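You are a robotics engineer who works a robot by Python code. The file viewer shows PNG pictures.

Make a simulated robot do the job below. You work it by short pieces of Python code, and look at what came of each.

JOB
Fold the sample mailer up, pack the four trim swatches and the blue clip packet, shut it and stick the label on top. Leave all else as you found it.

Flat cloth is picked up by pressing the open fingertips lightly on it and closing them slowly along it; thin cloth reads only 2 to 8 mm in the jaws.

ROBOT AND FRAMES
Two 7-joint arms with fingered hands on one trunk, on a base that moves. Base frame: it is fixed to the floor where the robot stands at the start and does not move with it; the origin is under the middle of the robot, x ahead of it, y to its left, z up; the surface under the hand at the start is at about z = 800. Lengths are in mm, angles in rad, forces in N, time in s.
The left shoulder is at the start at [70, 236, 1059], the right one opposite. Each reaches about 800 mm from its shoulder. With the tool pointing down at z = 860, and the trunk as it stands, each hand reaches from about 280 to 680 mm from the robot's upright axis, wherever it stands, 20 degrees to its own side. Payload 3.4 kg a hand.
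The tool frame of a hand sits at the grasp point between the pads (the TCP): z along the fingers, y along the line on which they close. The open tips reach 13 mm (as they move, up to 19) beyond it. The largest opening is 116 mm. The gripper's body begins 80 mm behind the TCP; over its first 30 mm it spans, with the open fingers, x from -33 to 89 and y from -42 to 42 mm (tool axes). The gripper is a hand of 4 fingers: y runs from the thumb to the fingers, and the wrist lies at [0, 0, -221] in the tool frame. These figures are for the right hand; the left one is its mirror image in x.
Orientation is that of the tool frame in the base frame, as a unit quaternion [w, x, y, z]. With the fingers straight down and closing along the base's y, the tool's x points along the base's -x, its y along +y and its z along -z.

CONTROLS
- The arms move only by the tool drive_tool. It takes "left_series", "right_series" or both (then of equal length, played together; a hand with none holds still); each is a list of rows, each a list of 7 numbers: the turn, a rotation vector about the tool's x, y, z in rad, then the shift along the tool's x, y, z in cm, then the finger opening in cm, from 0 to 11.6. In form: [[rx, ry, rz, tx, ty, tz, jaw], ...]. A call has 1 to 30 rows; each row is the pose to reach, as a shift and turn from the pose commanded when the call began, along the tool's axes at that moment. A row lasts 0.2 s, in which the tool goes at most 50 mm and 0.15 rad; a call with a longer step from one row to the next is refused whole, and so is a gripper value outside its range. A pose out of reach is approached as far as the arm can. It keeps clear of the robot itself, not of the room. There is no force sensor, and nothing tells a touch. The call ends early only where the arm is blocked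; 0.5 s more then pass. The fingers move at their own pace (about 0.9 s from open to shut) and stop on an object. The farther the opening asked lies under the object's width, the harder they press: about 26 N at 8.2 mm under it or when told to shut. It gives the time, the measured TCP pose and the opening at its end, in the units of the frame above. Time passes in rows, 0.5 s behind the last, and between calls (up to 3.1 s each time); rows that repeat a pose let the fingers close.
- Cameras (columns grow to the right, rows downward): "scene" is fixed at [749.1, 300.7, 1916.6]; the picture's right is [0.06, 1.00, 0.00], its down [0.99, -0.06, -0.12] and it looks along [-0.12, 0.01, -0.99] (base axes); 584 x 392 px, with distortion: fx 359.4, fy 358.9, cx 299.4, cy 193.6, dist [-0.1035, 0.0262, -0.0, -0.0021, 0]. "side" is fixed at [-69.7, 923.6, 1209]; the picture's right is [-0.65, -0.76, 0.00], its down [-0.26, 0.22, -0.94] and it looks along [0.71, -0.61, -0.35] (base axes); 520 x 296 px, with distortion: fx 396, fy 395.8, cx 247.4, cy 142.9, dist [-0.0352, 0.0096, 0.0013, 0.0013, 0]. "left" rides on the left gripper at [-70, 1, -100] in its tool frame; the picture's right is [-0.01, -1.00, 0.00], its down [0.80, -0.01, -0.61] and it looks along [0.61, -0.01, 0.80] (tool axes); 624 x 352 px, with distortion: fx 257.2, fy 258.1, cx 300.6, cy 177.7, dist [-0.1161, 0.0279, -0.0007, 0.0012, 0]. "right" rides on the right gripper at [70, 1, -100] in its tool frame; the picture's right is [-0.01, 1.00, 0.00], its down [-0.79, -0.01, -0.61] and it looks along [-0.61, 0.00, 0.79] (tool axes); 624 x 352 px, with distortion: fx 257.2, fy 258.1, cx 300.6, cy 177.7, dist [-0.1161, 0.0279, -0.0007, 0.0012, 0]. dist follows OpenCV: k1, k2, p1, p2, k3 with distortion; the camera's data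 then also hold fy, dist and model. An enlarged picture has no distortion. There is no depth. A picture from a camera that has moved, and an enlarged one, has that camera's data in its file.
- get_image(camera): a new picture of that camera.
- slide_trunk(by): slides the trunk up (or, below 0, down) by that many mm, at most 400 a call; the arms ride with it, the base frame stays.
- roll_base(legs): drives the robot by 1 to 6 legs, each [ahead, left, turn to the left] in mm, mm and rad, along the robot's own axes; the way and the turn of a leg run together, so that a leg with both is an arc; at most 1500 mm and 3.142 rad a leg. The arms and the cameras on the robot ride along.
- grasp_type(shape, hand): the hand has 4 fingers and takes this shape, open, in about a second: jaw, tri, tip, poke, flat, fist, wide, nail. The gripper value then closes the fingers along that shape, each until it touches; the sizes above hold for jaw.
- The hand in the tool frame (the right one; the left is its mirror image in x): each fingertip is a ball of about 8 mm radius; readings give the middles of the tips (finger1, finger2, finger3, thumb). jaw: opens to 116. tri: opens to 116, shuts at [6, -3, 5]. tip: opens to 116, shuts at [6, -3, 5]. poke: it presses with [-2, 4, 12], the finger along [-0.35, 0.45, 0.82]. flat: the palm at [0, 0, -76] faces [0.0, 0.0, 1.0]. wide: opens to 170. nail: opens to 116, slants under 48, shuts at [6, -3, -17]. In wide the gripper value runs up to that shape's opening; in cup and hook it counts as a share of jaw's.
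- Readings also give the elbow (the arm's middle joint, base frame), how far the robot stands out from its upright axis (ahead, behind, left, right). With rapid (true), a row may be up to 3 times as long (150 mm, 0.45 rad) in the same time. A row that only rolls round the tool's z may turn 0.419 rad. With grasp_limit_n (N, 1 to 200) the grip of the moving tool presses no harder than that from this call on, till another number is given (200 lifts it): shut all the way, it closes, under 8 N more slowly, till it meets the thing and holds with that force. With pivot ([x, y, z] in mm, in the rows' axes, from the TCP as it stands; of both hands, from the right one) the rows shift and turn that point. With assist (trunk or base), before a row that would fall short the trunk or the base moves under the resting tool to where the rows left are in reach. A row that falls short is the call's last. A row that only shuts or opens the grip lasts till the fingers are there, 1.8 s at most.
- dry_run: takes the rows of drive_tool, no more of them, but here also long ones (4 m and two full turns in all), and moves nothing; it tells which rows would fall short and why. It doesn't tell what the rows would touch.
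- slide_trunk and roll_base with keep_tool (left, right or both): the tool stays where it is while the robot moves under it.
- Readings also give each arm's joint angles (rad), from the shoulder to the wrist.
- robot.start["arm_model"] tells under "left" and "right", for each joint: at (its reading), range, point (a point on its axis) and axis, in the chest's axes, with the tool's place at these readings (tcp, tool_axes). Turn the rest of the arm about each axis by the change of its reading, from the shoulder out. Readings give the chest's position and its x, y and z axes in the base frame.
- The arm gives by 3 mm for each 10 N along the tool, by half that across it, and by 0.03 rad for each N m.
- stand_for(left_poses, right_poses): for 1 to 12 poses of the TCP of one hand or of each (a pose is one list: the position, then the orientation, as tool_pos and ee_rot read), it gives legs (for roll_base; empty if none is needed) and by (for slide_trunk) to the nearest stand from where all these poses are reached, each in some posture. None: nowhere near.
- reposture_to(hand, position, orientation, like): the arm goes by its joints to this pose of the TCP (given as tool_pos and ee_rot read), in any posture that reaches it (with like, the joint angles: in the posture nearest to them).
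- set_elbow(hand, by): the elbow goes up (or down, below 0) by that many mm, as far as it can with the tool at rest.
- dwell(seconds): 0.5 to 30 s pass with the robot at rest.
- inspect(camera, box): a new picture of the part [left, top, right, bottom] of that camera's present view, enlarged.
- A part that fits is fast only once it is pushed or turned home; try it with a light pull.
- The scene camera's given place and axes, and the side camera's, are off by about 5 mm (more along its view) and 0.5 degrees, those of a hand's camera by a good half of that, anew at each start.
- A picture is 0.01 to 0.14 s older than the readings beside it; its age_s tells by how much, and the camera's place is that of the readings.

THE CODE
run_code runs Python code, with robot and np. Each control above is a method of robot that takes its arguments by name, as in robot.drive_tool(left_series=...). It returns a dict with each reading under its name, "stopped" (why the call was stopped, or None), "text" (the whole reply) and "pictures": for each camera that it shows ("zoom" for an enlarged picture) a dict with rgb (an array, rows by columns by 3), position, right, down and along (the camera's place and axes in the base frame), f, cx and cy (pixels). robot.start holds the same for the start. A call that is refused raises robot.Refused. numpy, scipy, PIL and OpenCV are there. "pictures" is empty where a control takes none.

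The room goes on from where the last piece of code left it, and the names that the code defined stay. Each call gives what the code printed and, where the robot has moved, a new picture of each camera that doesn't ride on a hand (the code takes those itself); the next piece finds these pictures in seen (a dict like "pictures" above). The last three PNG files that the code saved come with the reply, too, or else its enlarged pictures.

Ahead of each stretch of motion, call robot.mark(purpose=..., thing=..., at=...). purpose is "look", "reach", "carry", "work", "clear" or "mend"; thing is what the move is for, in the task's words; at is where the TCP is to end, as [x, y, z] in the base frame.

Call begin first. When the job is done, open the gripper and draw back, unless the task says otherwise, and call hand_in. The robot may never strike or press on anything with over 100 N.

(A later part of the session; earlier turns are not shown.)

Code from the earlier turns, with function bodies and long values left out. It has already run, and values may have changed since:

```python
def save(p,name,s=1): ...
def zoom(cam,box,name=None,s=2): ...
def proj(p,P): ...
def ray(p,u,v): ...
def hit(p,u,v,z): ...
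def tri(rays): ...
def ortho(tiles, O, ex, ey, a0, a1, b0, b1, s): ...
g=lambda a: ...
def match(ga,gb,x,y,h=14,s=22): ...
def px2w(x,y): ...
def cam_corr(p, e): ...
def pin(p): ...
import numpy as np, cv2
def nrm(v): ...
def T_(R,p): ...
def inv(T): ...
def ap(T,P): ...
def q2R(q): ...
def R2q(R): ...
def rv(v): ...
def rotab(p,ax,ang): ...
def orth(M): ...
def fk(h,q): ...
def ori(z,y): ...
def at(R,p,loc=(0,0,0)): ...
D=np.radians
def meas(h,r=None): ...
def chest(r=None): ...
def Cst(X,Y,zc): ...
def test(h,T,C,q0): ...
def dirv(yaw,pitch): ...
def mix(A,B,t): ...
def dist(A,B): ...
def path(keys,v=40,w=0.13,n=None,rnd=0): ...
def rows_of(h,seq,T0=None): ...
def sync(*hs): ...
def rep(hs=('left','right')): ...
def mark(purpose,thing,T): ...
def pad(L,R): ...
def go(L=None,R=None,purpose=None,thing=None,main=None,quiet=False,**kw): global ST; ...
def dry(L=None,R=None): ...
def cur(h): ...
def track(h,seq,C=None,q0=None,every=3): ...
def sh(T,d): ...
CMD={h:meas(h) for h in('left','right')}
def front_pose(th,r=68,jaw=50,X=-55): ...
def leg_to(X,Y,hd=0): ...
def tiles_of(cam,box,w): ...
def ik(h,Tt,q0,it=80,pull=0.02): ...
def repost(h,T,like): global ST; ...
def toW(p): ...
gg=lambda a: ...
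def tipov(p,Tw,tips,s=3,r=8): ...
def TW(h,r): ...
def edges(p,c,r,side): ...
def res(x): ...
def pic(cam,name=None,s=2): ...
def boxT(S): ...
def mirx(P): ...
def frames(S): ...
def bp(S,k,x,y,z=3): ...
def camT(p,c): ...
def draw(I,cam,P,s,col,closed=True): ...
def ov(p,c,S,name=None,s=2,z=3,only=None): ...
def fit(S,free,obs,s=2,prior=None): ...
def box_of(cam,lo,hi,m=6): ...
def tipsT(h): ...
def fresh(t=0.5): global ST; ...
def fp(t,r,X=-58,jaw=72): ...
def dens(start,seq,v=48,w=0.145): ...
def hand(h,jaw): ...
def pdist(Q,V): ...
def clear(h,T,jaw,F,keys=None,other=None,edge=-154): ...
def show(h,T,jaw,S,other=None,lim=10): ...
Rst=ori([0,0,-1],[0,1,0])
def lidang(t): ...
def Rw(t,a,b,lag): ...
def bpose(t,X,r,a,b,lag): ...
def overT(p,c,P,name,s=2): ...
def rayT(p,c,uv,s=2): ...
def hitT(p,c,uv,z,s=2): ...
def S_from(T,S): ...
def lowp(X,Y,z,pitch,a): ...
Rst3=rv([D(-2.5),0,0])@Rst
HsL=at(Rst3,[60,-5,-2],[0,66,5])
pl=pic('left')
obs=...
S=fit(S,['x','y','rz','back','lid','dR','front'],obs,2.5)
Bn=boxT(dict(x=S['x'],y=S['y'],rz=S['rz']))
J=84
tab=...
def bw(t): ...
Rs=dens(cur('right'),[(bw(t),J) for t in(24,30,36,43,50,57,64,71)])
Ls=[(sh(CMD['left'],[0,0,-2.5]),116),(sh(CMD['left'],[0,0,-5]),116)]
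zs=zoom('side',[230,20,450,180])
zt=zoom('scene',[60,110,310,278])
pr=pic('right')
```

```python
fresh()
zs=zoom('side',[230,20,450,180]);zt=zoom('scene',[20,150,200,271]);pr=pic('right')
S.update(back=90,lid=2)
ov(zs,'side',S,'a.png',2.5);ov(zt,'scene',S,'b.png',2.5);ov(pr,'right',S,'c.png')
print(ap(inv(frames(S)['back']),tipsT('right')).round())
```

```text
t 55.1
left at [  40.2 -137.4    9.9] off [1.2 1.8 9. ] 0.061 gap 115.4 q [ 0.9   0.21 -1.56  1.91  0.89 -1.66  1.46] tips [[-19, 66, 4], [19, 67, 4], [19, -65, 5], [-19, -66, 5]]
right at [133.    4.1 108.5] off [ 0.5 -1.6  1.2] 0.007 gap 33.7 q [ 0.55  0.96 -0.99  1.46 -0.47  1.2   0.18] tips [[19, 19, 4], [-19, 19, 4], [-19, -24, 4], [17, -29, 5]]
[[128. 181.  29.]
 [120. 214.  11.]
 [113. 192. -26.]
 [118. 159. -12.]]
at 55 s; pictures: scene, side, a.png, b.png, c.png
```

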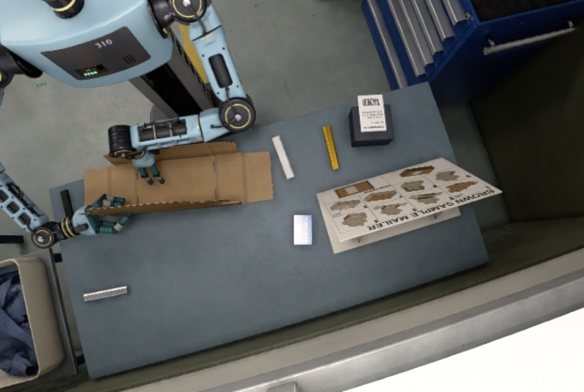

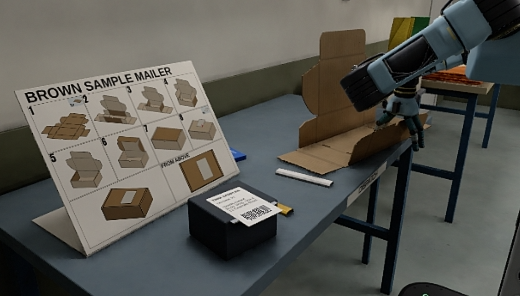

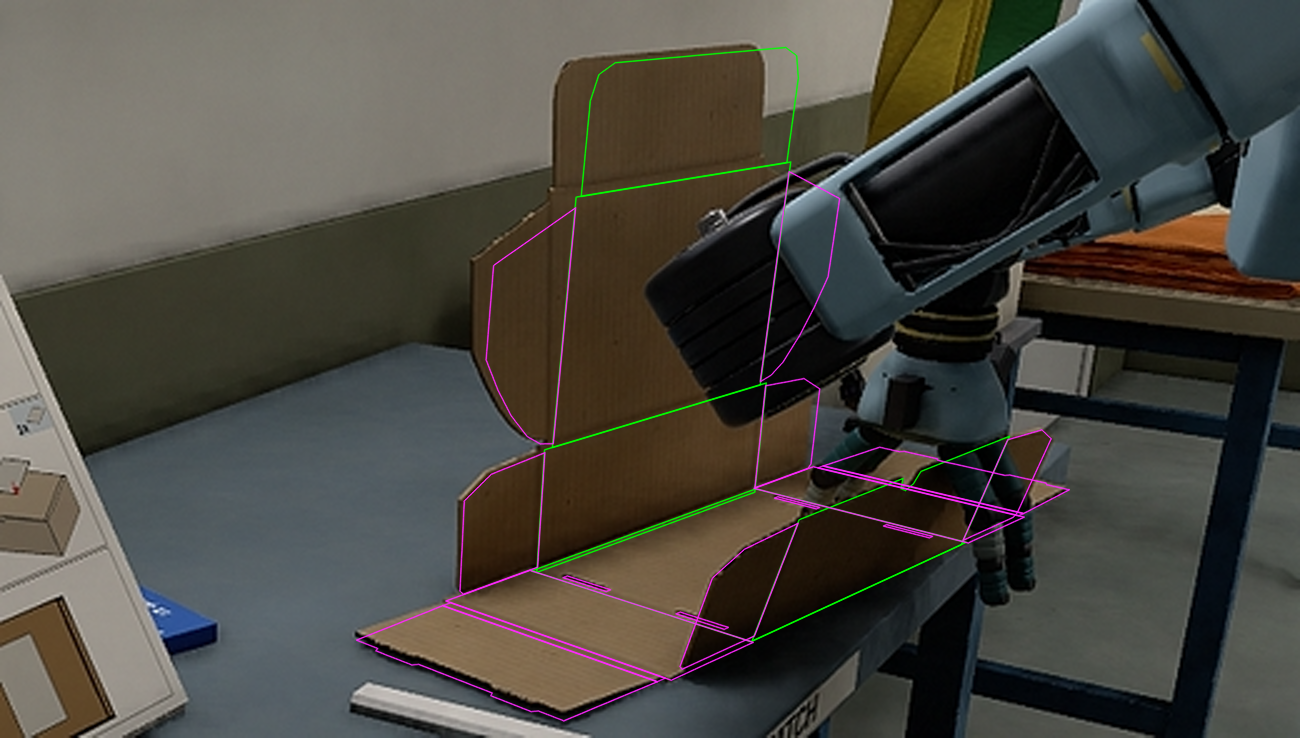

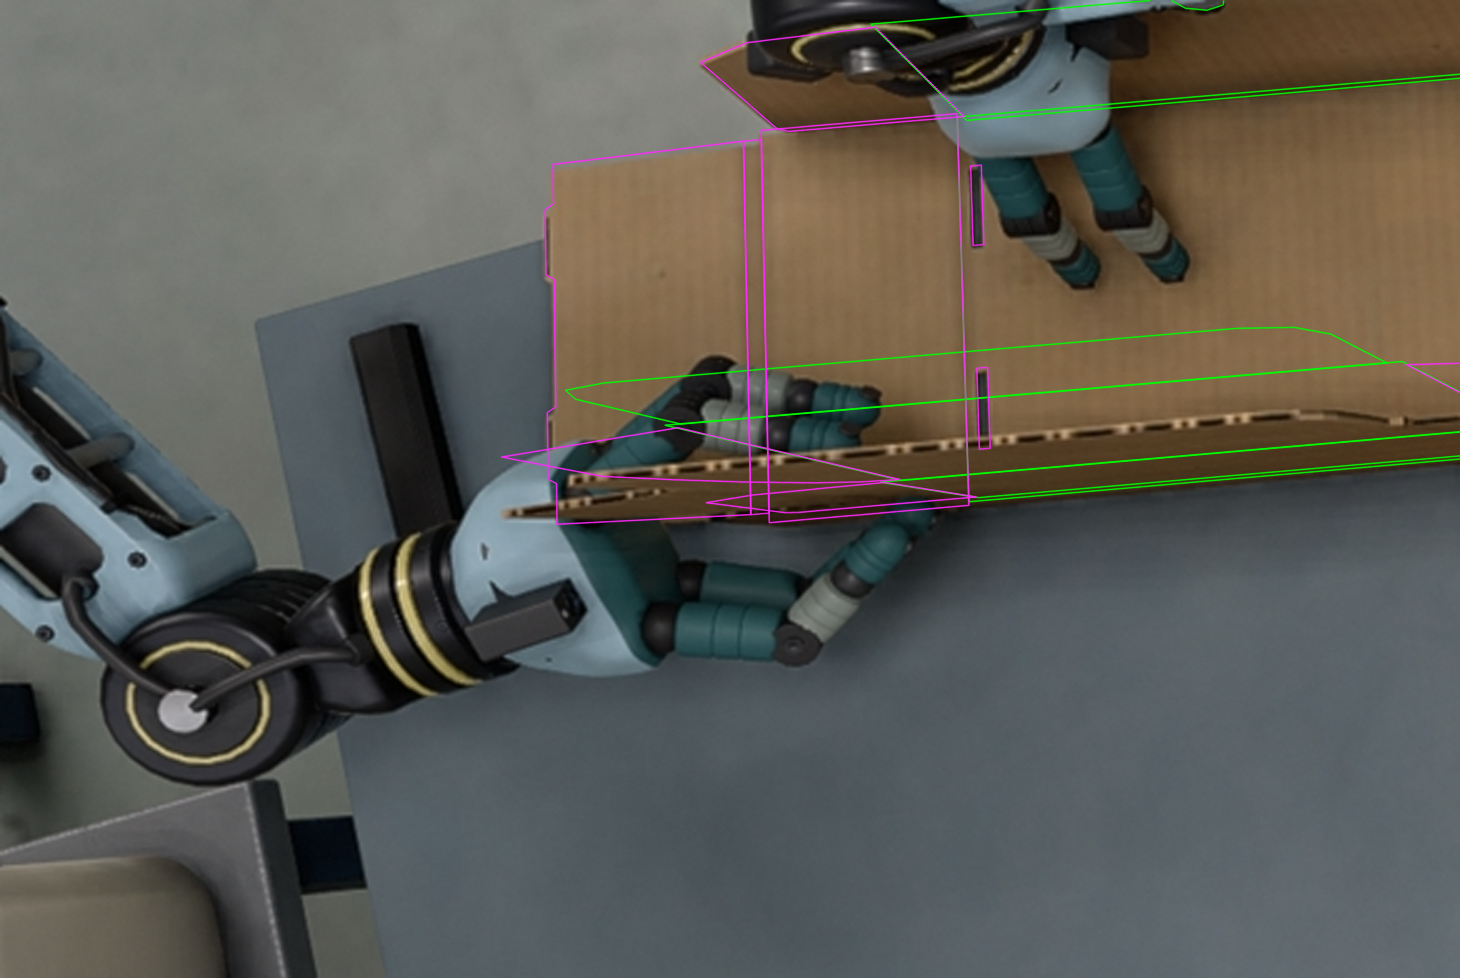

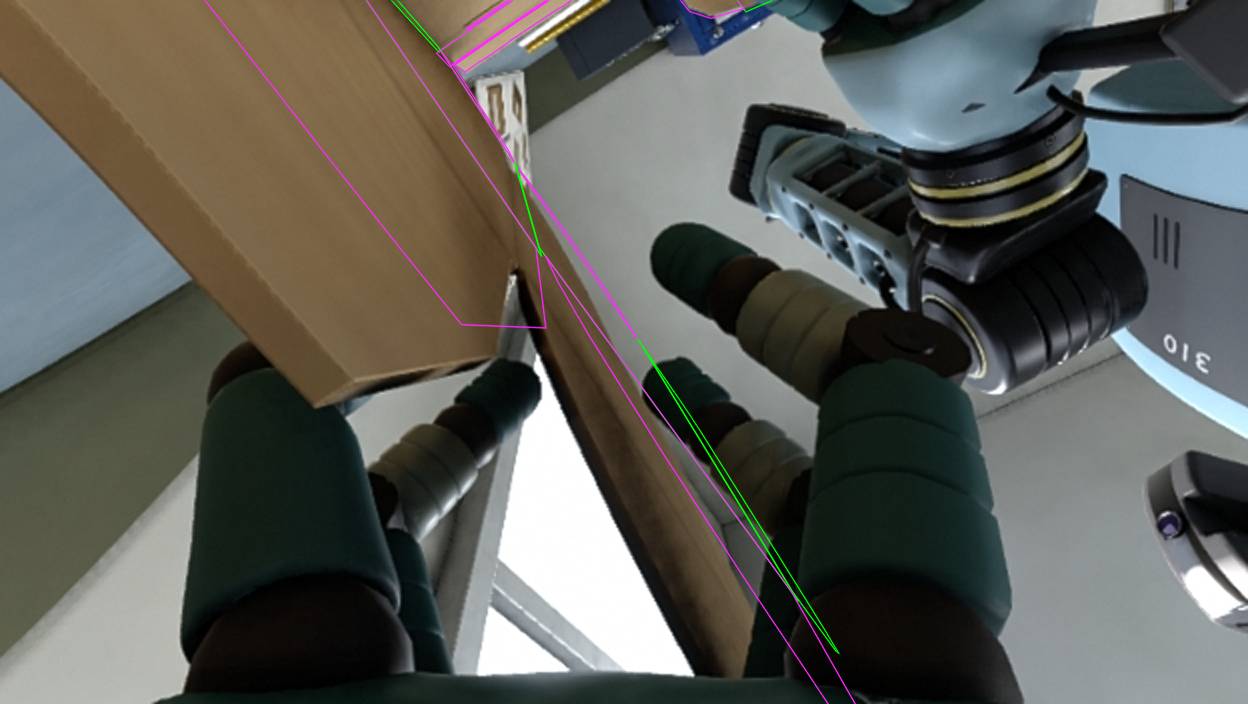

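```python
def ppose(t,a,b,lag,r=69,X=116,ty=0):
    n=-9.3 if ty else 0
    p=np.array([X,81.5,1.5])+rv([D(t),0,0])@[0,r,n];return Bn@at(Rw(t,a,b,lag),p,[19,-ty,5])
P1=ppose(94,14,12,18,73,ty=29);P2=ppose(101,16,12,7,69,ty=25)
seqs=[(P1,36,94,0),(P2,30,101,0)]+[(ppose(t,16,12,lag),0,t,-lag*1.7) for t,lag in((106,5),(112,9),(119,14),(126,19),(132,23),(137,26))]
for T,j,t,l in seqs:
    Sx=dict(S,back=t,lid=l,dR=0);print(t,T[:3,3].round(),ap(T,[0,0,-221]).round(),show('right',T,j,Sx,('left',meas('left'),116),5),'|',show('left',meas('left'),116,Sx,None,0))
print(dist(CMD['right'],P1))
dry(R=[(s_[0],s_[1]) for s_ in seqs])
```

```text
94 [124. -11. 102.] [338. -10. 157.]  back:c-0 -3 back:c-1 2 lid:c-0 2 ebR:c-1 3 ebR:c-0 3 dR:body -2 dR:b+p 1 dR:body 2 |  base:b+0 -5 base:c+0 -5 front:b-p -7 front:c-p -7 front:b-p -1 table:b+0 -2 table:c+0 -2
101 [122. -22.  90.] [333. -29. 157.]  back:c-0 -2 back:c-1 4 lid:b-0 2 ebR:c-0 4 ebR:c-1 4 dR:block 0 dR:body 2 dR:body 5 |  base:b+0 -5 base:c+0 -5 front:b-p -7 front:c-p -7 front:b-p -1 table:b+0 -2 table:c+0 -2
106 [120. -14.  87.] [329. -27. 157.]  back:c+0 -2 back:c-0 -2 back:c+1 2 lid:b-0 -2 lid:b+0 -1 lid:b+1 3 ebR:c+1 2 ebR:c+0 3 dR:block 1 dR:b+p 1 dR:body 2 |  base:b+0 -5 base:c+0 -5 front:b-p -7 front:c-p -7 front:b-p -1 table:b+0 -2 table:c+0 -2
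112 [118. -21.  85.] [326. -42. 157.]  back:c+0 -2 back:c-0 -2 back:c+1 2 lid:b-0 -2 lid:b+0 -1 lid:b+1 3 ebR:c+1 2 ebR:c+0 3 dR:block -4 dR:body 0 dR:body 2 |  base:b+0 -5 base:c+0 -5 front:b-p -7 front:c-p -7 front:b-p -1 table:b+0 -2 table:c+0 -2
119 [116. -30.  81.] [322. -59. 155.]  back:c+0 -2 back:c-0 -2 back:c+1 2 lid:b-0 -2 lid:b+0 -1 lid:b+1 4 ebR:c+1 2 ebR:c+0 3 dR:block -11 dR:body -4 dR:body 4 |  base:b+0 -5 base:c+0 -5 front:b-p -7 front:c-p -7 front:b-p -1 table:b+0 -2 table:c+0 -2
126 [114. -37.  76.] [319. -76. 151.]  back:c+0 -2 back:c-0 -2 back:c+1 2 lid:b-0 -2 lid:b+0 -1 lid:b-1 4 ebR:c+1 2 ebR:c+0 4 ebR:c-0 5 dR:block -13 dR:body -6 dR:block 3 |  base:b+0 -5 base:c+0 -5 front:b-p -7 front:c-p -7 front:b-p -1 table:b+0 -2 table:c+0 -2
132 [113. -44.  71.] [316. -90. 146.]  back:c-0 -2 back:c+0 -2 back:c+1 1 lid:b-0 -3 lid:b+0 -1 lid:b-1 3 ebR:c+1 1 ebR:c+0 4 ebR:c-0 5 dR:block -7 dR:body -7 dR:neck 2 |  base:b+0 -5 base:c+0 -5 front:b-p -7 front:c-p -7 front:b-p -1 table:b+0 -2 table:c+0 -2
137 [112. -49.  67.] [ 314. -101.  141.]  back:c+0 -2 back:c-0 -2 back:c+1 1 lid:b-0 -3 lid:b+0 -0 lid:b-1 2 ebR:c+1 1 ebR:c+0 4 ebR:c-0 4 dR:body -7 dR:block -3 dR:body 1 |  base:b+0 -5 base:c+0 -5 front:b-p -7 front:c-p -7 front:b-p -1 table:b+0 -2 table:c+0 -2
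(np.float64(19.631403728167417), np.float64(0.29551663715474835))
every row is in reach
right fingertips at the last pose, as now bent (base frame): [[571.0, -194.0, 844.0], [557.0, -181.0, 878.0], [597.0, -178.0, 892.0], [614.0, -188.0, 861.0]]
at 55 s; pictures: scene, side
```

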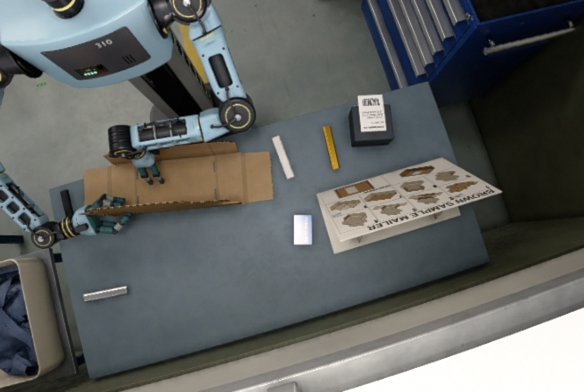

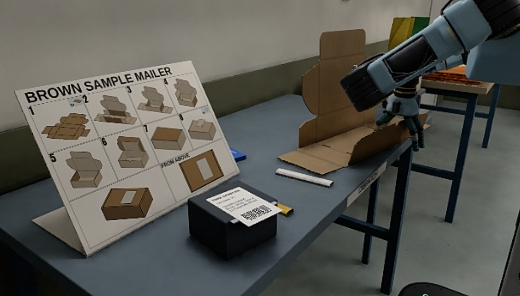

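```python
def sc(a,b,X,r,pr=False):
    m=99
    for t,lag in((106,5),(119,13),(128,19),(137,24)):
        T=ppose(t,a,b,lag,r,X);o,N=clear('right',T,0,frames(dict(S,back=t,lid=-lag*1.7,dR=0)),keys=['ebR','dR','oR','iR'])
        sel=~(np.char.endswith(N,'0')|np.char.endswith(N,'1'))
        for k,d in o.items():
            m=min(m,d[sel].min())
            if pr and d[sel].min()<6: print(t,k,N[sel][d[sel].argmin()],d[sel].min().round(1))
    return m
res_=sorted([(sc(a,b,X,r),a,b,X,r) for a in(0,4,8,12) for b in(-8,0,6,12) for X in(118,123) for r in(64,69)],reverse=True);print(np.round(res_[:8],1));sc(*res_[0][1:],True)
```

```text
[[  2.9   8.   12.  123.   69. ]
 [  1.9  12.    6.  123.   69. ]
 [  1.2   8.   12.  123.   64. ]
 [ -0.8   4.   12.  123.   69. ]
 [ -0.8   4.   12.  118.   69. ]
 [ -1.5  12.    6.  123.   64. ]
 [ -1.5  12.   12.  123.   69. ]
 [ -1.8   8.   12.  118.   64. ]]
119 ebR c+2 5.6
128 ebR c+2 5.0
128 dR block 4.1
137 ebR c+2 4.4
137 dR block 2.9
137 iR cam 4.6
at 55 s; pictures: none, as the robot has not moved
```

```python
P1=ppose(93,9,12,17,74,120,ty=29);P2=ppose(100,8,12,7,69,122,ty=24)
Rs=[(P1,34),(P2,30),(ppose(104,8,12,4,69,122),10),(ppose(106,8,12,5,69,122),0),(ppose(107,8,12,6,69,122),0)]+[(ppose(t,8,12,lag,69,122),0) for t,lag in((113,9),(119,13),(125,17))]
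go(R=dens(cur('right'),Rs),purpose='work',thing='sample mailer back wall')
S.update(back=123,lid=-28)
zs=zoom('side',[230,20,450,180]);zt=zoom('scene',[20,110,280,285])
ov(zs,'side',S,'a.png',2.5);ov(zt,'scene',S,'b.png',2.5)
print(ap(inv(frames(S)['back']),tipsT('right')).round())
```

```text
t 57.9 rows 11
left at [  40.3 -138.1    9.9] off [1.3 1.  9. ] 0.061 gap 115.5 q [ 0.9   0.21 -1.55  1.9   0.9  -1.66  1.45] tips [[-19, 67, 4], [19, 67, 4], [19, -65, 5], [-19, -66, 5]]
right at [123.9 -41.   82.7] off [ 0.8 -2.8  5.8] 0.02 gap 19.7 q [ 0.25  1.14 -0.85  1.81 -0.53  0.84 -0.65] tips [[19, -2, -3], [-19, 4, 0], [-19, -8, 0], [17, -15, 2]]
[[131. 157.  -1.]
 [122. 195.  -4.]
 [119. 192. -15.]
 [124. 155. -13.]]
at 58 s; pictures: scene, side, a.png, b.png
```

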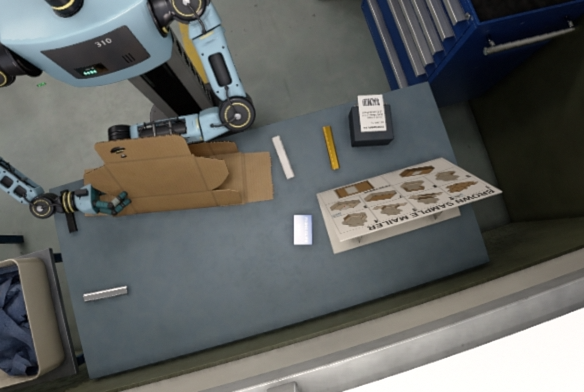

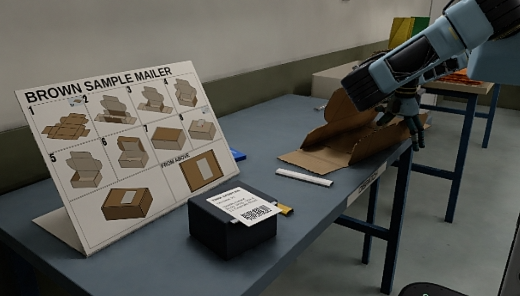

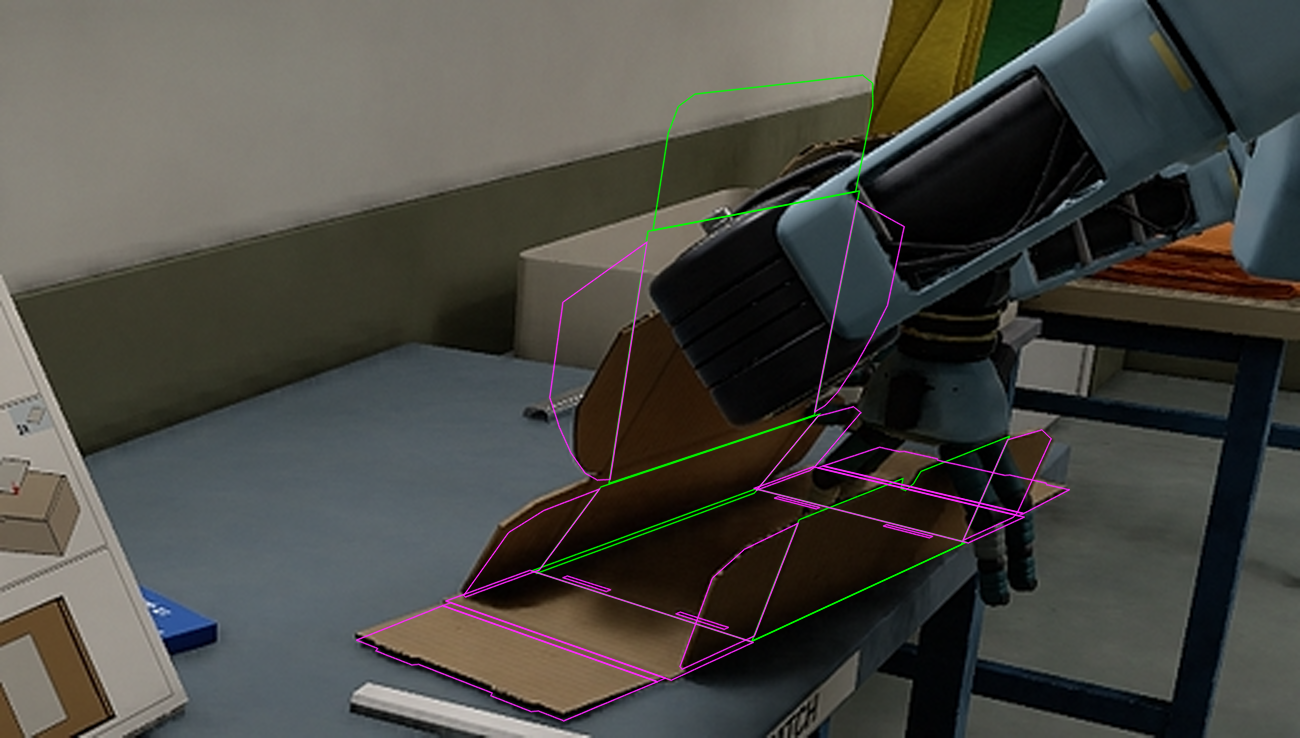

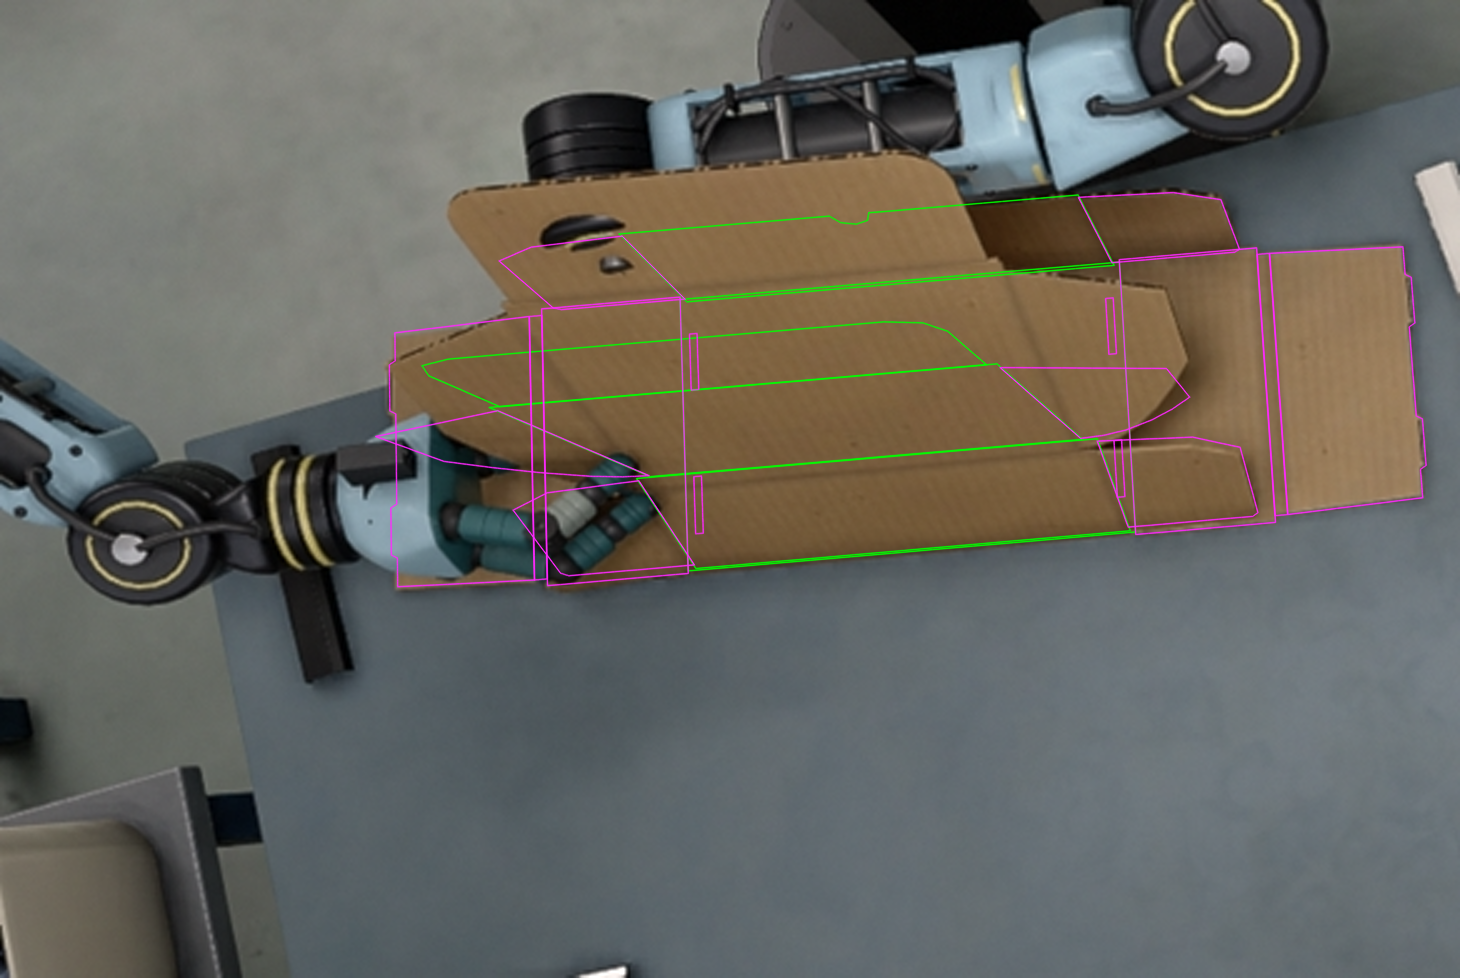

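```python
obs=[(zs,'side','ebL',(-204.5,147,3),(499,527)),(zs,'side','dL',(-193.5,291,3),(627,327)),(zs,'side','dL',(-193.5,234,3),(577,410)),(zt,'scene','ebL',(-204.5,147,3),(1243,449)),(zt,'scene','dL',(-193.5,291,3),(1165,288)),(zt,'scene','lid',(-120,323.5,3),(999,258)),(zt,'scene','tuck',(-94,401,3),(905,152)),(zt,'scene','tuck',(94,401,3),(468,190))]
S=fit(S,['back','lid','tuck'],obs,2.5)
print(ap(inv(frames(S)['back']),tipsT('right')).round())
print((inv(Bn)@meas('left')).round(2),(inv(Bn)@CMD['left']).round(2))
Lout=Bn@at(rv([D(32),0,0])@Rst,[55,-52,45],[0,66,5])
Ls=path([cur('left'),(sh(CMD['left'],[0,0,13]),116,7),(Lout,116)],v=20,w=.1)
for i,(T,j) in enumerate(Ls): print(ap(T,[0,0,-221]).round(),show('left',T,j,dict(S,front=75),None,5))
for t in(125,135,140): print(t,show('left',Lout,116,dict(S,back=t,lid=0,tuck=0,front=65),None,25))
dry(L=Ls)
```

```text
{'back': 118.8, 'lid': -1.3, 'tuck': -1.4} res [  4.  -1.  -5.   6.   1.   2.  -4.   4.   1.   1.   1.   1. -12.   1.   7.  -1.]
[[131. 157.   5.]
 [122. 195.   5.]
 [119. 192.  -7.]
 [124. 156.  -7.]]
[[ -1.     0.01   0.    61.29]
 [  0.01   1.     0.02 -77.49]
 [ -0.     0.02  -1.     9.9 ]
 [  0.     0.     0.     1.  ]] [[ -1.     0.01  -0.    60.23]
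 [  0.01   1.    -0.04 -78.75]
 [  0.    -0.04  -1.     0.87]
 [  0.     0.     0.     1.  ]]
[  41. -130.  229.]  base:c+0 -8 base:b+0 -8 base:b+1 -1 front:c-p -7 front:b-p -6 front:b-p -4 lid:wrist -14 tuck:wrist -26 table:c+0 -8 table:b+0 -8 table:b+1 2
[  40. -133.  235.]  base:c+0 -4 base:b+0 -4 front:b-p -4 front:c-p -3 front:c-p -1 lid:wrist -9 tuck:wrist -26 table:c+0 -1 table:b+0 -1
[  34. -159.  234.]  base:c+0 2 base:b+0 2 front:b-p 2 front:c-p 2 tuck:wrist -2
[  28. -185.  232.] 
[  22. -211.  227.] 
[  16. -236.  221.]  front:c+p 1 front:b+p 1 front:c+p 2
[  10. -261.  212.]  front:c+p -5 front:b+p -5 front:c+p -1
[   5. -284.  202.]  front:c+p -10 front:b+p -10 front:b+5 -1
125  front:c+p -0 front:b+p -0 front:b+p 3
135  front:c+p -0 front:b+p -0 front:b+p 3
140  front:c+p -0 front:b+p -0 front:b+p 3 tuck:wrist 11 tuck:neck 24
left hand would fall short: row 8 (row 8: the arm would meet the robot's body; short by 5.0 mm and 0.087 rad; the last pose is in reach with the trunk moved by 50.0 mm; with assist the robot looks for a place from which the rows are in reach)
left fingertips at the last pose, as now bent (base frame): [[503.0, -151.0, 847.0], [502.0, -113.0, 847.0], [390.0, -116.0, 776.0], [391.0, -154.0, 776.0]]
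at 58 s; pictures: scene, side
```

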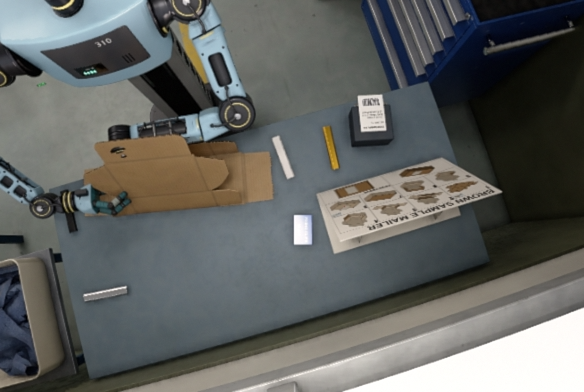

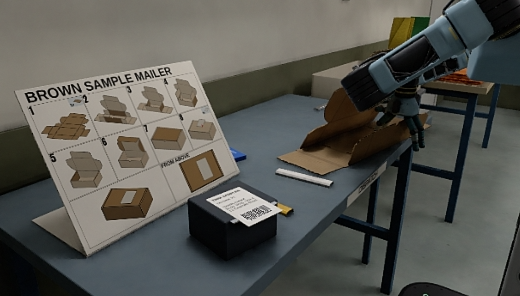

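```python
Lout=Bn@at(rv([D(27),0,0])@Rst,[55,-50,42],[0,66,5])
Ls=path([cur('left'),(sh(CMD['left'],[0,0,13]),116,7),(Lout,116)],v=20,w=.1)
print(len(Ls),ap(Lout,[0,0,-221]),show('left',Lout,116,dict(S,back=137,lid=0,tuck=0,front=68),None,25))
Rs=[cur('right')]*3+[(ppose(t,8,12,lag,71,122),0) for t,lag in((127,14),(131,13),(135,13),(139,14))]
for T,j in Rs[3:]: print(show('right',T,0,dict(S,back=133),None,3))
dry(L=Ls,R=Rs)
go(L=Ls,R=Rs,purpose='work',thing='sample mailer back wall',main='right')
S.update(back=133,lid=0,tuck=0,front=72)
zs=zoom('side',[250,60,450,173]);zt=zoom('scene',[20,110,280,285])
ov(zs,'side',S,'a.png',2.5);ov(zt,'scene',S,'b.png',2.5)
```

```text
8 [   8.08978275 -268.26493494  213.40410148]  front:c+p 1 front:b+p 1 front:b+p 4 tuck:wrist 6
 back:c+0 -9 back:c+1 -4 lid:c+0 1 lid:b+1 1 lid:b+0 3 ebR:c+1 -6 ebR:c+0 -5 ebR:c+2 -3 dR:b+p -11 dR:b+3 -10 dR:b+4 -8
 back:c+0 -4 back:c-0 1 back:c+1 1 lid:b+0 -5 lid:b+1 -4 lid:c+0 2 ebR:c+0 -3 ebR:c+1 -1 ebR:c-0 3 dR:b+1 -10 dR:b+2 -6 dR:b+0 -4
 back:c-0 -4 back:c+0 1 lid:b+0 -6 lid:b+1 0 lid:b-0 2 ebR:c-0 -1 ebR:c+0 1 dR:b+0 -5 dR:b+1 -2 dR:b+2 2
 back:c-0 -9 back:c-1 -2 lid:b-0 -4 lid:b+0 1 ebR:c-0 -3 ebR:c-1 -2 dR:b-0 -2 dR:b+0 2 dR:b-1 3
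every row is in reach
left fingertips at the last pose, as now bent (base frame): [[506.0, -151.0, 844.0], [505.0, -113.0, 844.0], [387.0, -116.0, 783.0], [388.0, -154.0, 783.0]]
right fingertips at the last pose, as now bent (base frame): [[586.0, -205.0, 852.0], [560.0, -196.0, 879.0], [570.0, -194.0, 886.0], [596.0, -197.0, 859.0]]
t 60.2 rows 8
left at [  28.2 -169.6   16.2] off [ 0.6  0.2 -0.3] 0.034 gap 115.4 q [ 0.9   0.22 -1.85  2.2   0.37 -1.75  1.79] tips [[-19, 66, 5], [18, 67, 5], [19, -65, 5], [-19, -66, 5]]
right at [120.1 -58.5  67.6] off [ 0.6 -1.4  3. ] 0.013 gap 19.7 q [ 0.1   1.16 -0.78  1.89 -0.54  0.74 -0.98] tips [[19, -1, -1], [-19, 4, 0], [-18, -9, 0], [17, -14, 1]]
at 60 s; pictures: scene, side, a.png, b.png
```

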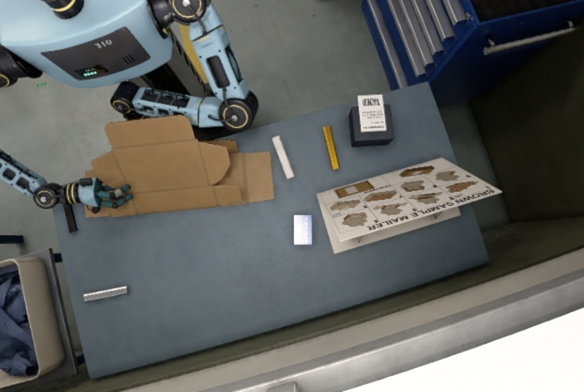

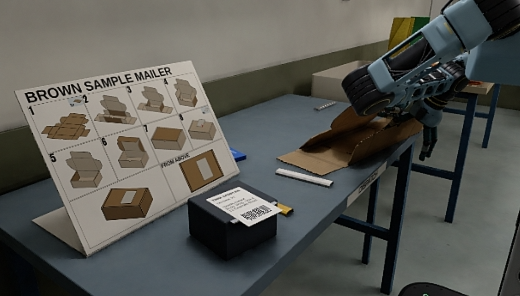

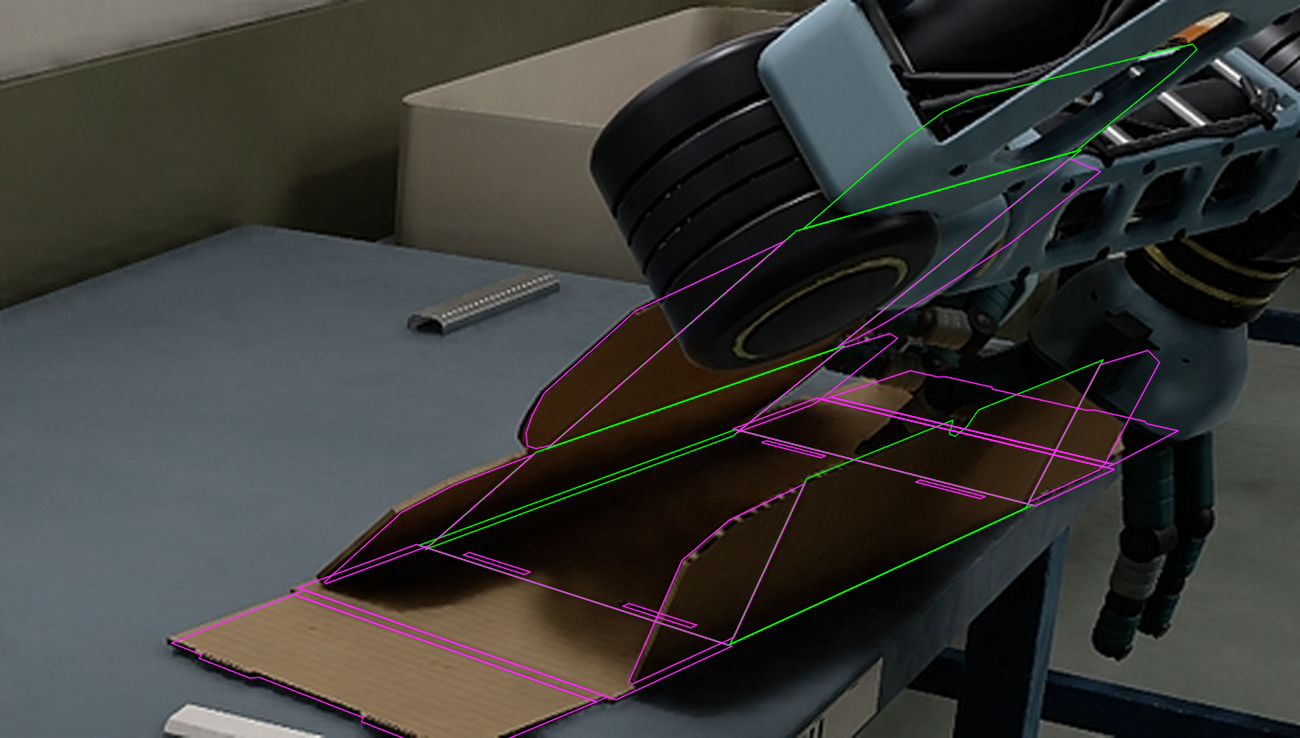

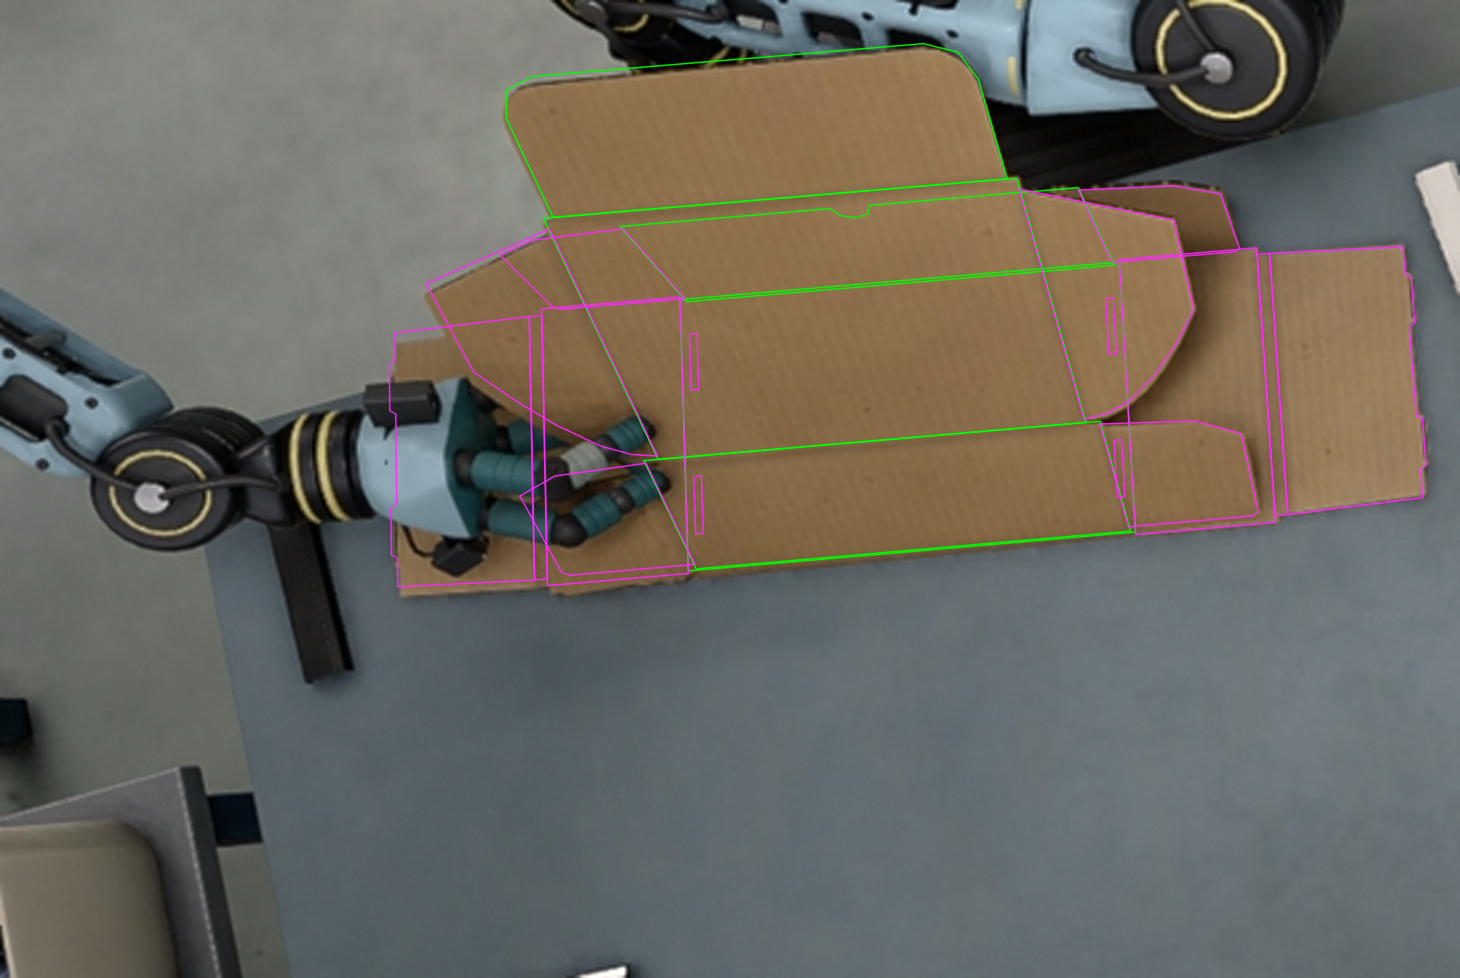

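```python
Rs=[(ppose(t,8,12,14,71,122),0) for t in(141,143,143,143,143,143,143,143)]
Rs+=[(ppose(t,8,12,lag,r,122),0) for t,lag,r in((134,12,71),(124,9,71.5),(114,6,72),(104,4,72),(95,2,72.5),(86,1,73),(78,0,73),(71,0,73.5))]
Rs=dens(cur('right'),Rs)
go(R=Rs,purpose='work',thing='sample mailer back wall')
S.update(back=70)
zs=zoom('side',[230,20,450,180]);zt=zoom('scene',[20,110,280,285])
ov(zs,'side',S,'a.png',2.5);ov(zt,'scene',S,'b.png',2.5)
```

```text
t 64.0 rows 16
left at [  27.  -169.5   16.9] off [-0.6  0.4  0.4] 0.034 gap 115.4 q [ 0.9   0.22 -1.85  2.2   0.37 -1.75  1.79] tips [[-19, 66, 5], [18, 67, 5], [19, -65, 5], [-19, -66, 5]]
right at [137.9  36.8  95.1] off [-1.1  0.6  6. ] 0.007 gap 18.8 q [ 0.6   0.83 -0.98  1.24 -0.48  1.31 -0.02] tips [[19, 1, -1], [-19, 4, 0], [-19, -10, 1], [19, -13, 0]]
at 64 s; pictures: scene, side, a.png, b.png
```

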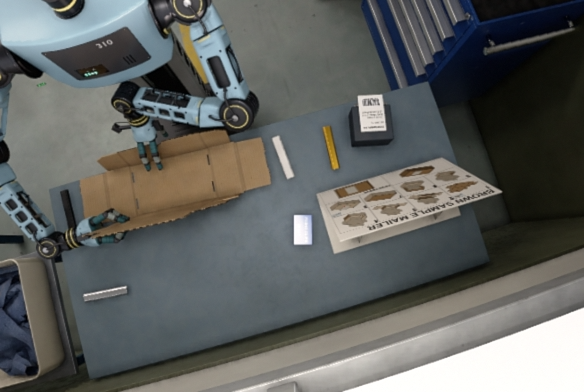

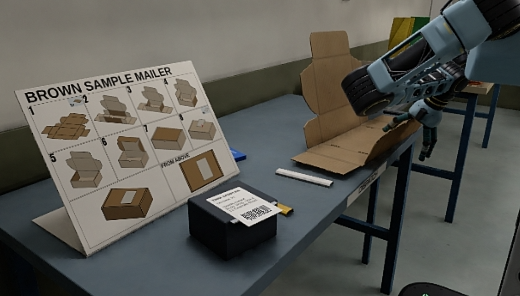

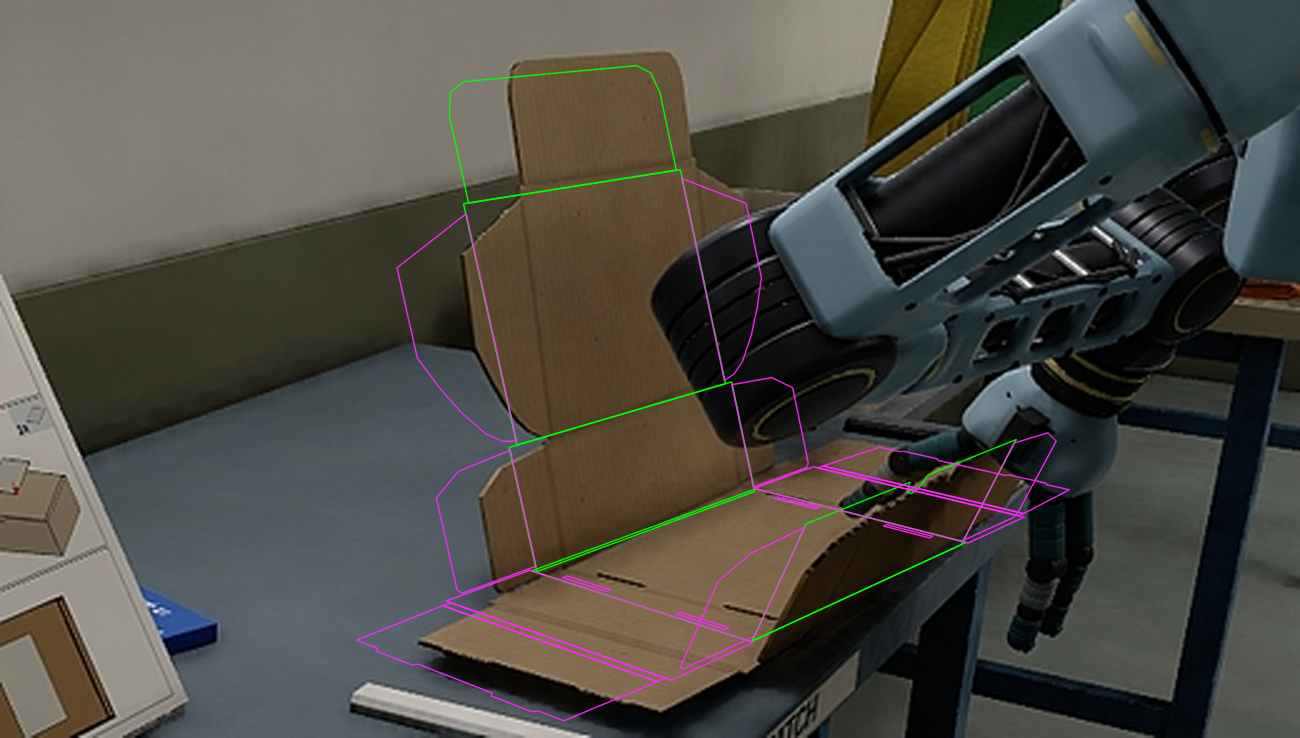

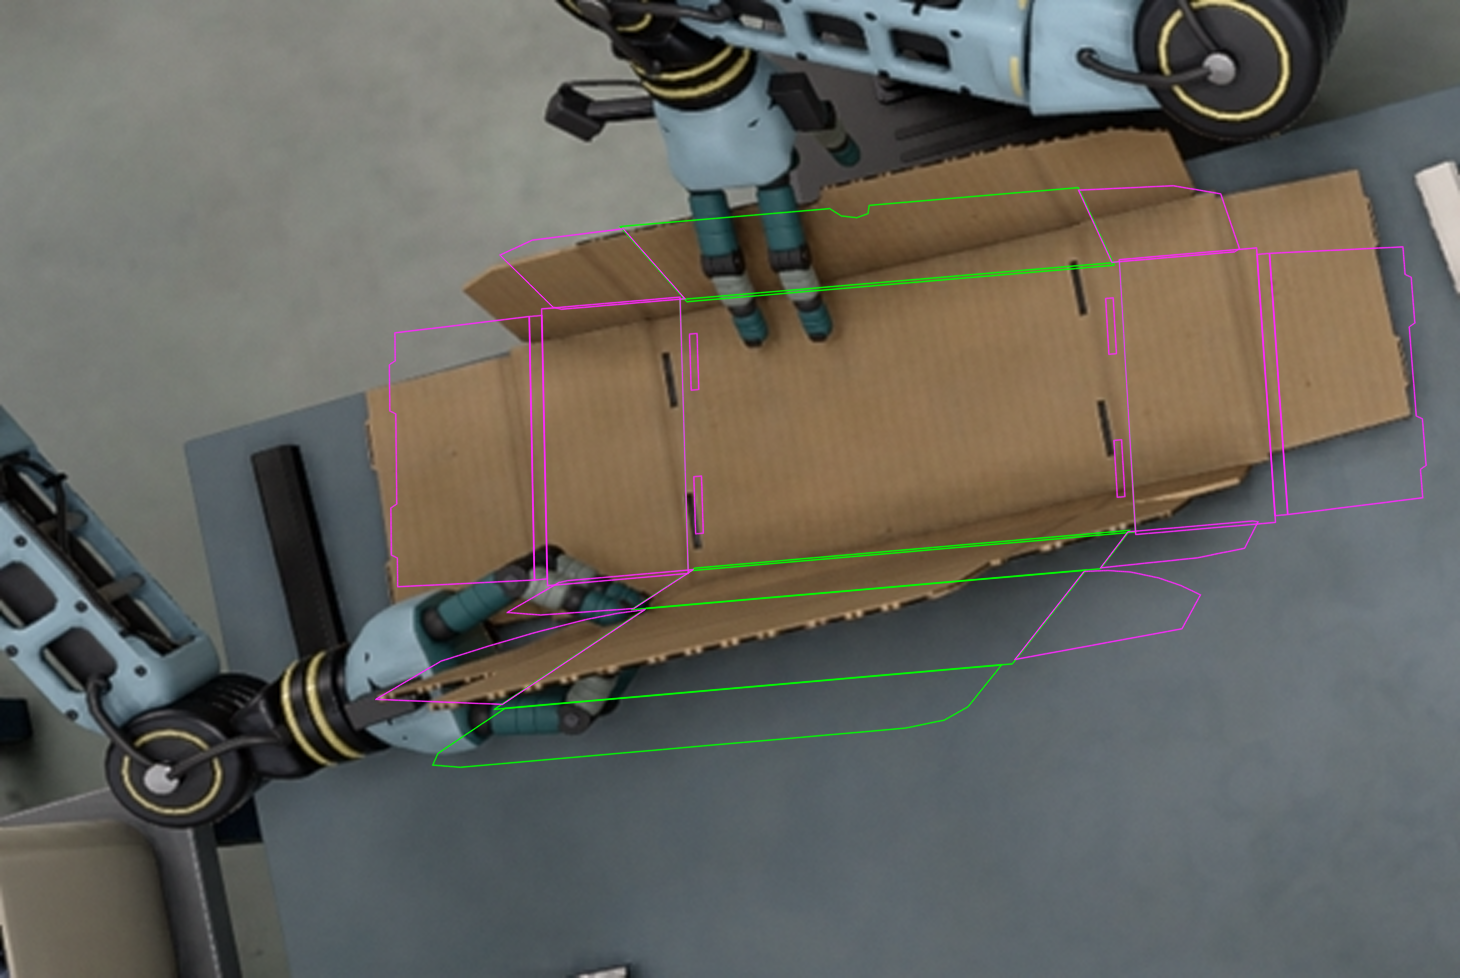

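```python
obs=[(zt,'scene','base',(-124,-60,3),(1074,261)),(zt,'scene','base',(-124,60,3),(1110,455)),(zt,'scene','base',(124,-60,3),(666,353)),(zt,'scene','base',(124,60,3),(698,548)),(zt,'scene','iL',(-301.5,-76,3),(1357,171)),(zt,'scene','iL',(-301.5,76,3),(1410,414)),(zt,'scene','iR',(301.5,-76,3),(367,391)),(zt,'scene','efL',(-204.5,-147,3),(1170,134)),(zt,'scene','efR',(204.5,-147,3),(464,291)),
(zs,'side','base',(-124,60,3),(598,574)),(zs,'side','base',(-124,-26,3),(724,606)),(zs,'side','iL',(-301.5,76,3),(419,641)),(zs,'side','iL',(-301.5,-76,3),(661,709)),(zs,'side','ebL',(-204.5,147,3),(482,498)),(zs,'side','dL',(-193.5,291,3),(464,256)),(zs,'side','lid',(120,323.5,3),(696,157))]
S=fit(S,['x','y','z','rx','ry','rz','back','lid','front'],obs,2.5)
print(ap(inv(frames(S)['back']),tipsT('right')).round(),show('left',meas('left'),116,S,None,10))
for p in((131,82),(131,-82),(-131,-82),(-131,82)): print(bp(S,'base',*p,0).round(1))
```

```text
{'x': 2.6, 'y': -58.4, 'z': 5.2, 'rx': -0.5, 'ry': 1.4, 'rz': -3.6, 'back': 73.4, 'lid': 5.3, 'front': 69.8} res [-1. -1.  1.  1. -1. -1.  1.  0.  1. -1.  2.  2.  2. -0. -2. -0. -3.  1. -1. -1. -0. -2. -1.  2.  1.  4.  0. -3. -1. -1.  1.  3.]
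[[130. 157.   9.]
 [125. 196.  11.]
 [123. 195.  -3.]
 [128. 156.  -5.]]  front:c+p -5 front:b+p -4 front:c+p 1
[138.4  15.2   1.3]
[ 128.2 -148.5    2.7]
[-133.2 -132.     9.1]
[-123.    31.7    7.7]
at 64 s; pictures: none, as the robot has not moved
```

```python
Bc=boxT(dict(x=S['x']-1,y=S['y'],rz=S['rz']))
RdL=ori([0,0,-1],[1,0,0])
H4=at(RdL,[-46,4,16])
Sx=dict(x=S['x']-1,y=S['y'],rz=S['rz'],front=72,back=69)
k1=Bc@at(rv([D(8),0,0])@Rst,[38,-85,55]);k2=Bc@at(rv([0,0,D(-15)])@Rst,[15,-62,108]);k3=Bc@at(rv([0,0,D(-62)])@Rst,[-25,-15,108])
Ls=path([cur('left'),(k1,116),(k2,116),(k3,95),(Bc@sh(H4,[0,0,50]),80),(Bc@sh(H4,[0,0,8]),76)],v=32,w=.14,rnd=.6)+[(Bc@sh(H4,[0,0,1]),76),(Bc@sh(H4,[0,0,-4]),76)]
M=meas('right');out=Bc[:3,:3]@np.array([1.,.12,.1])
Rs=[(CMD['right'],40),(sh(CMD['right'],[0,0,3]),76),(sh(CMD['right'],[0,0,4]),76)]+path([(sh(CMD['right'],[0,0,4]),76),(sh(CMD['right'],out*95+[0,-10,4]),76)],v=25)
Ls,Rs=pad(Ls,Rs)
for (a,j),(b,k) in zip(Ls,Rs): print(a[:3,3].round(),show('left',a,j,Sx,('right',b,k),6),'|',ap(b,[0,0,-221]).round(),show('right',b,k,Sx,None,3))
dry(L=Ls,R=Rs)
```

```text
[  30. -161.   31.]  | [359.  47. 103.] 
[  33. -152.   45.]  | [359.  47. 106.] 
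[  30. -142.   64.]  | [359.  47. 107.] 
[  21. -131.   87.]  | [383.  46. 109.] 
[  12. -121.  105.]  | [407.  45. 111.] 
[   6. -112.  108.]  | [431.  43. 114.] 
[  -0. -104.  108.]  | [455.  42. 116.] 
[ -6. -96. 108.]  | [455.  42. 116.] 
[-12. -88. 108.]  | [455.  42. 116.] 
[-18. -80. 108.]  | [455.  42. 116.] 
[-24. -72. 106.]  | [455.  42. 116.] 
[-30. -66.  96.]  | [455.  42. 116.] 
[-35. -61.  85.]  | [455.  42. 116.] 
[-41. -55.  73.]  | [455.  42. 116.] 
[-44. -52.  54.]  | [455.  42. 116.] 
[-44. -52.  24.]  | [455.  42. 116.] 
[-44. -52.  17.]  base:c+0 1 base:c-0 1 base:b-0 1 table:c+0 4 table:c-0 4 table:b-0 4 | [455.  42. 116.] 
[-44. -52.  12.]  base:c+0 -4 base:c-0 -4 base:b-0 -4 table:c+0 -1 table:c-0 -1 table:b-0 -1 | [455.  42. 116.] 
every row is in reach
left fingertips at the last pose, as now bent (base frame): [[537.0, -106.0, 805.0], [574.0, -100.0, 804.0], [553.0, 30.0, 804.0], [516.0, 24.0, 805.0]]
right fingertips at the last pose, as now bent (base frame): [[681.0, -296.0, 887.0], [688.0, -289.0, 924.0], [700.0, -285.0, 919.0], [692.0, -290.0, 883.0]]
at 64 s; pictures: scene, side
```

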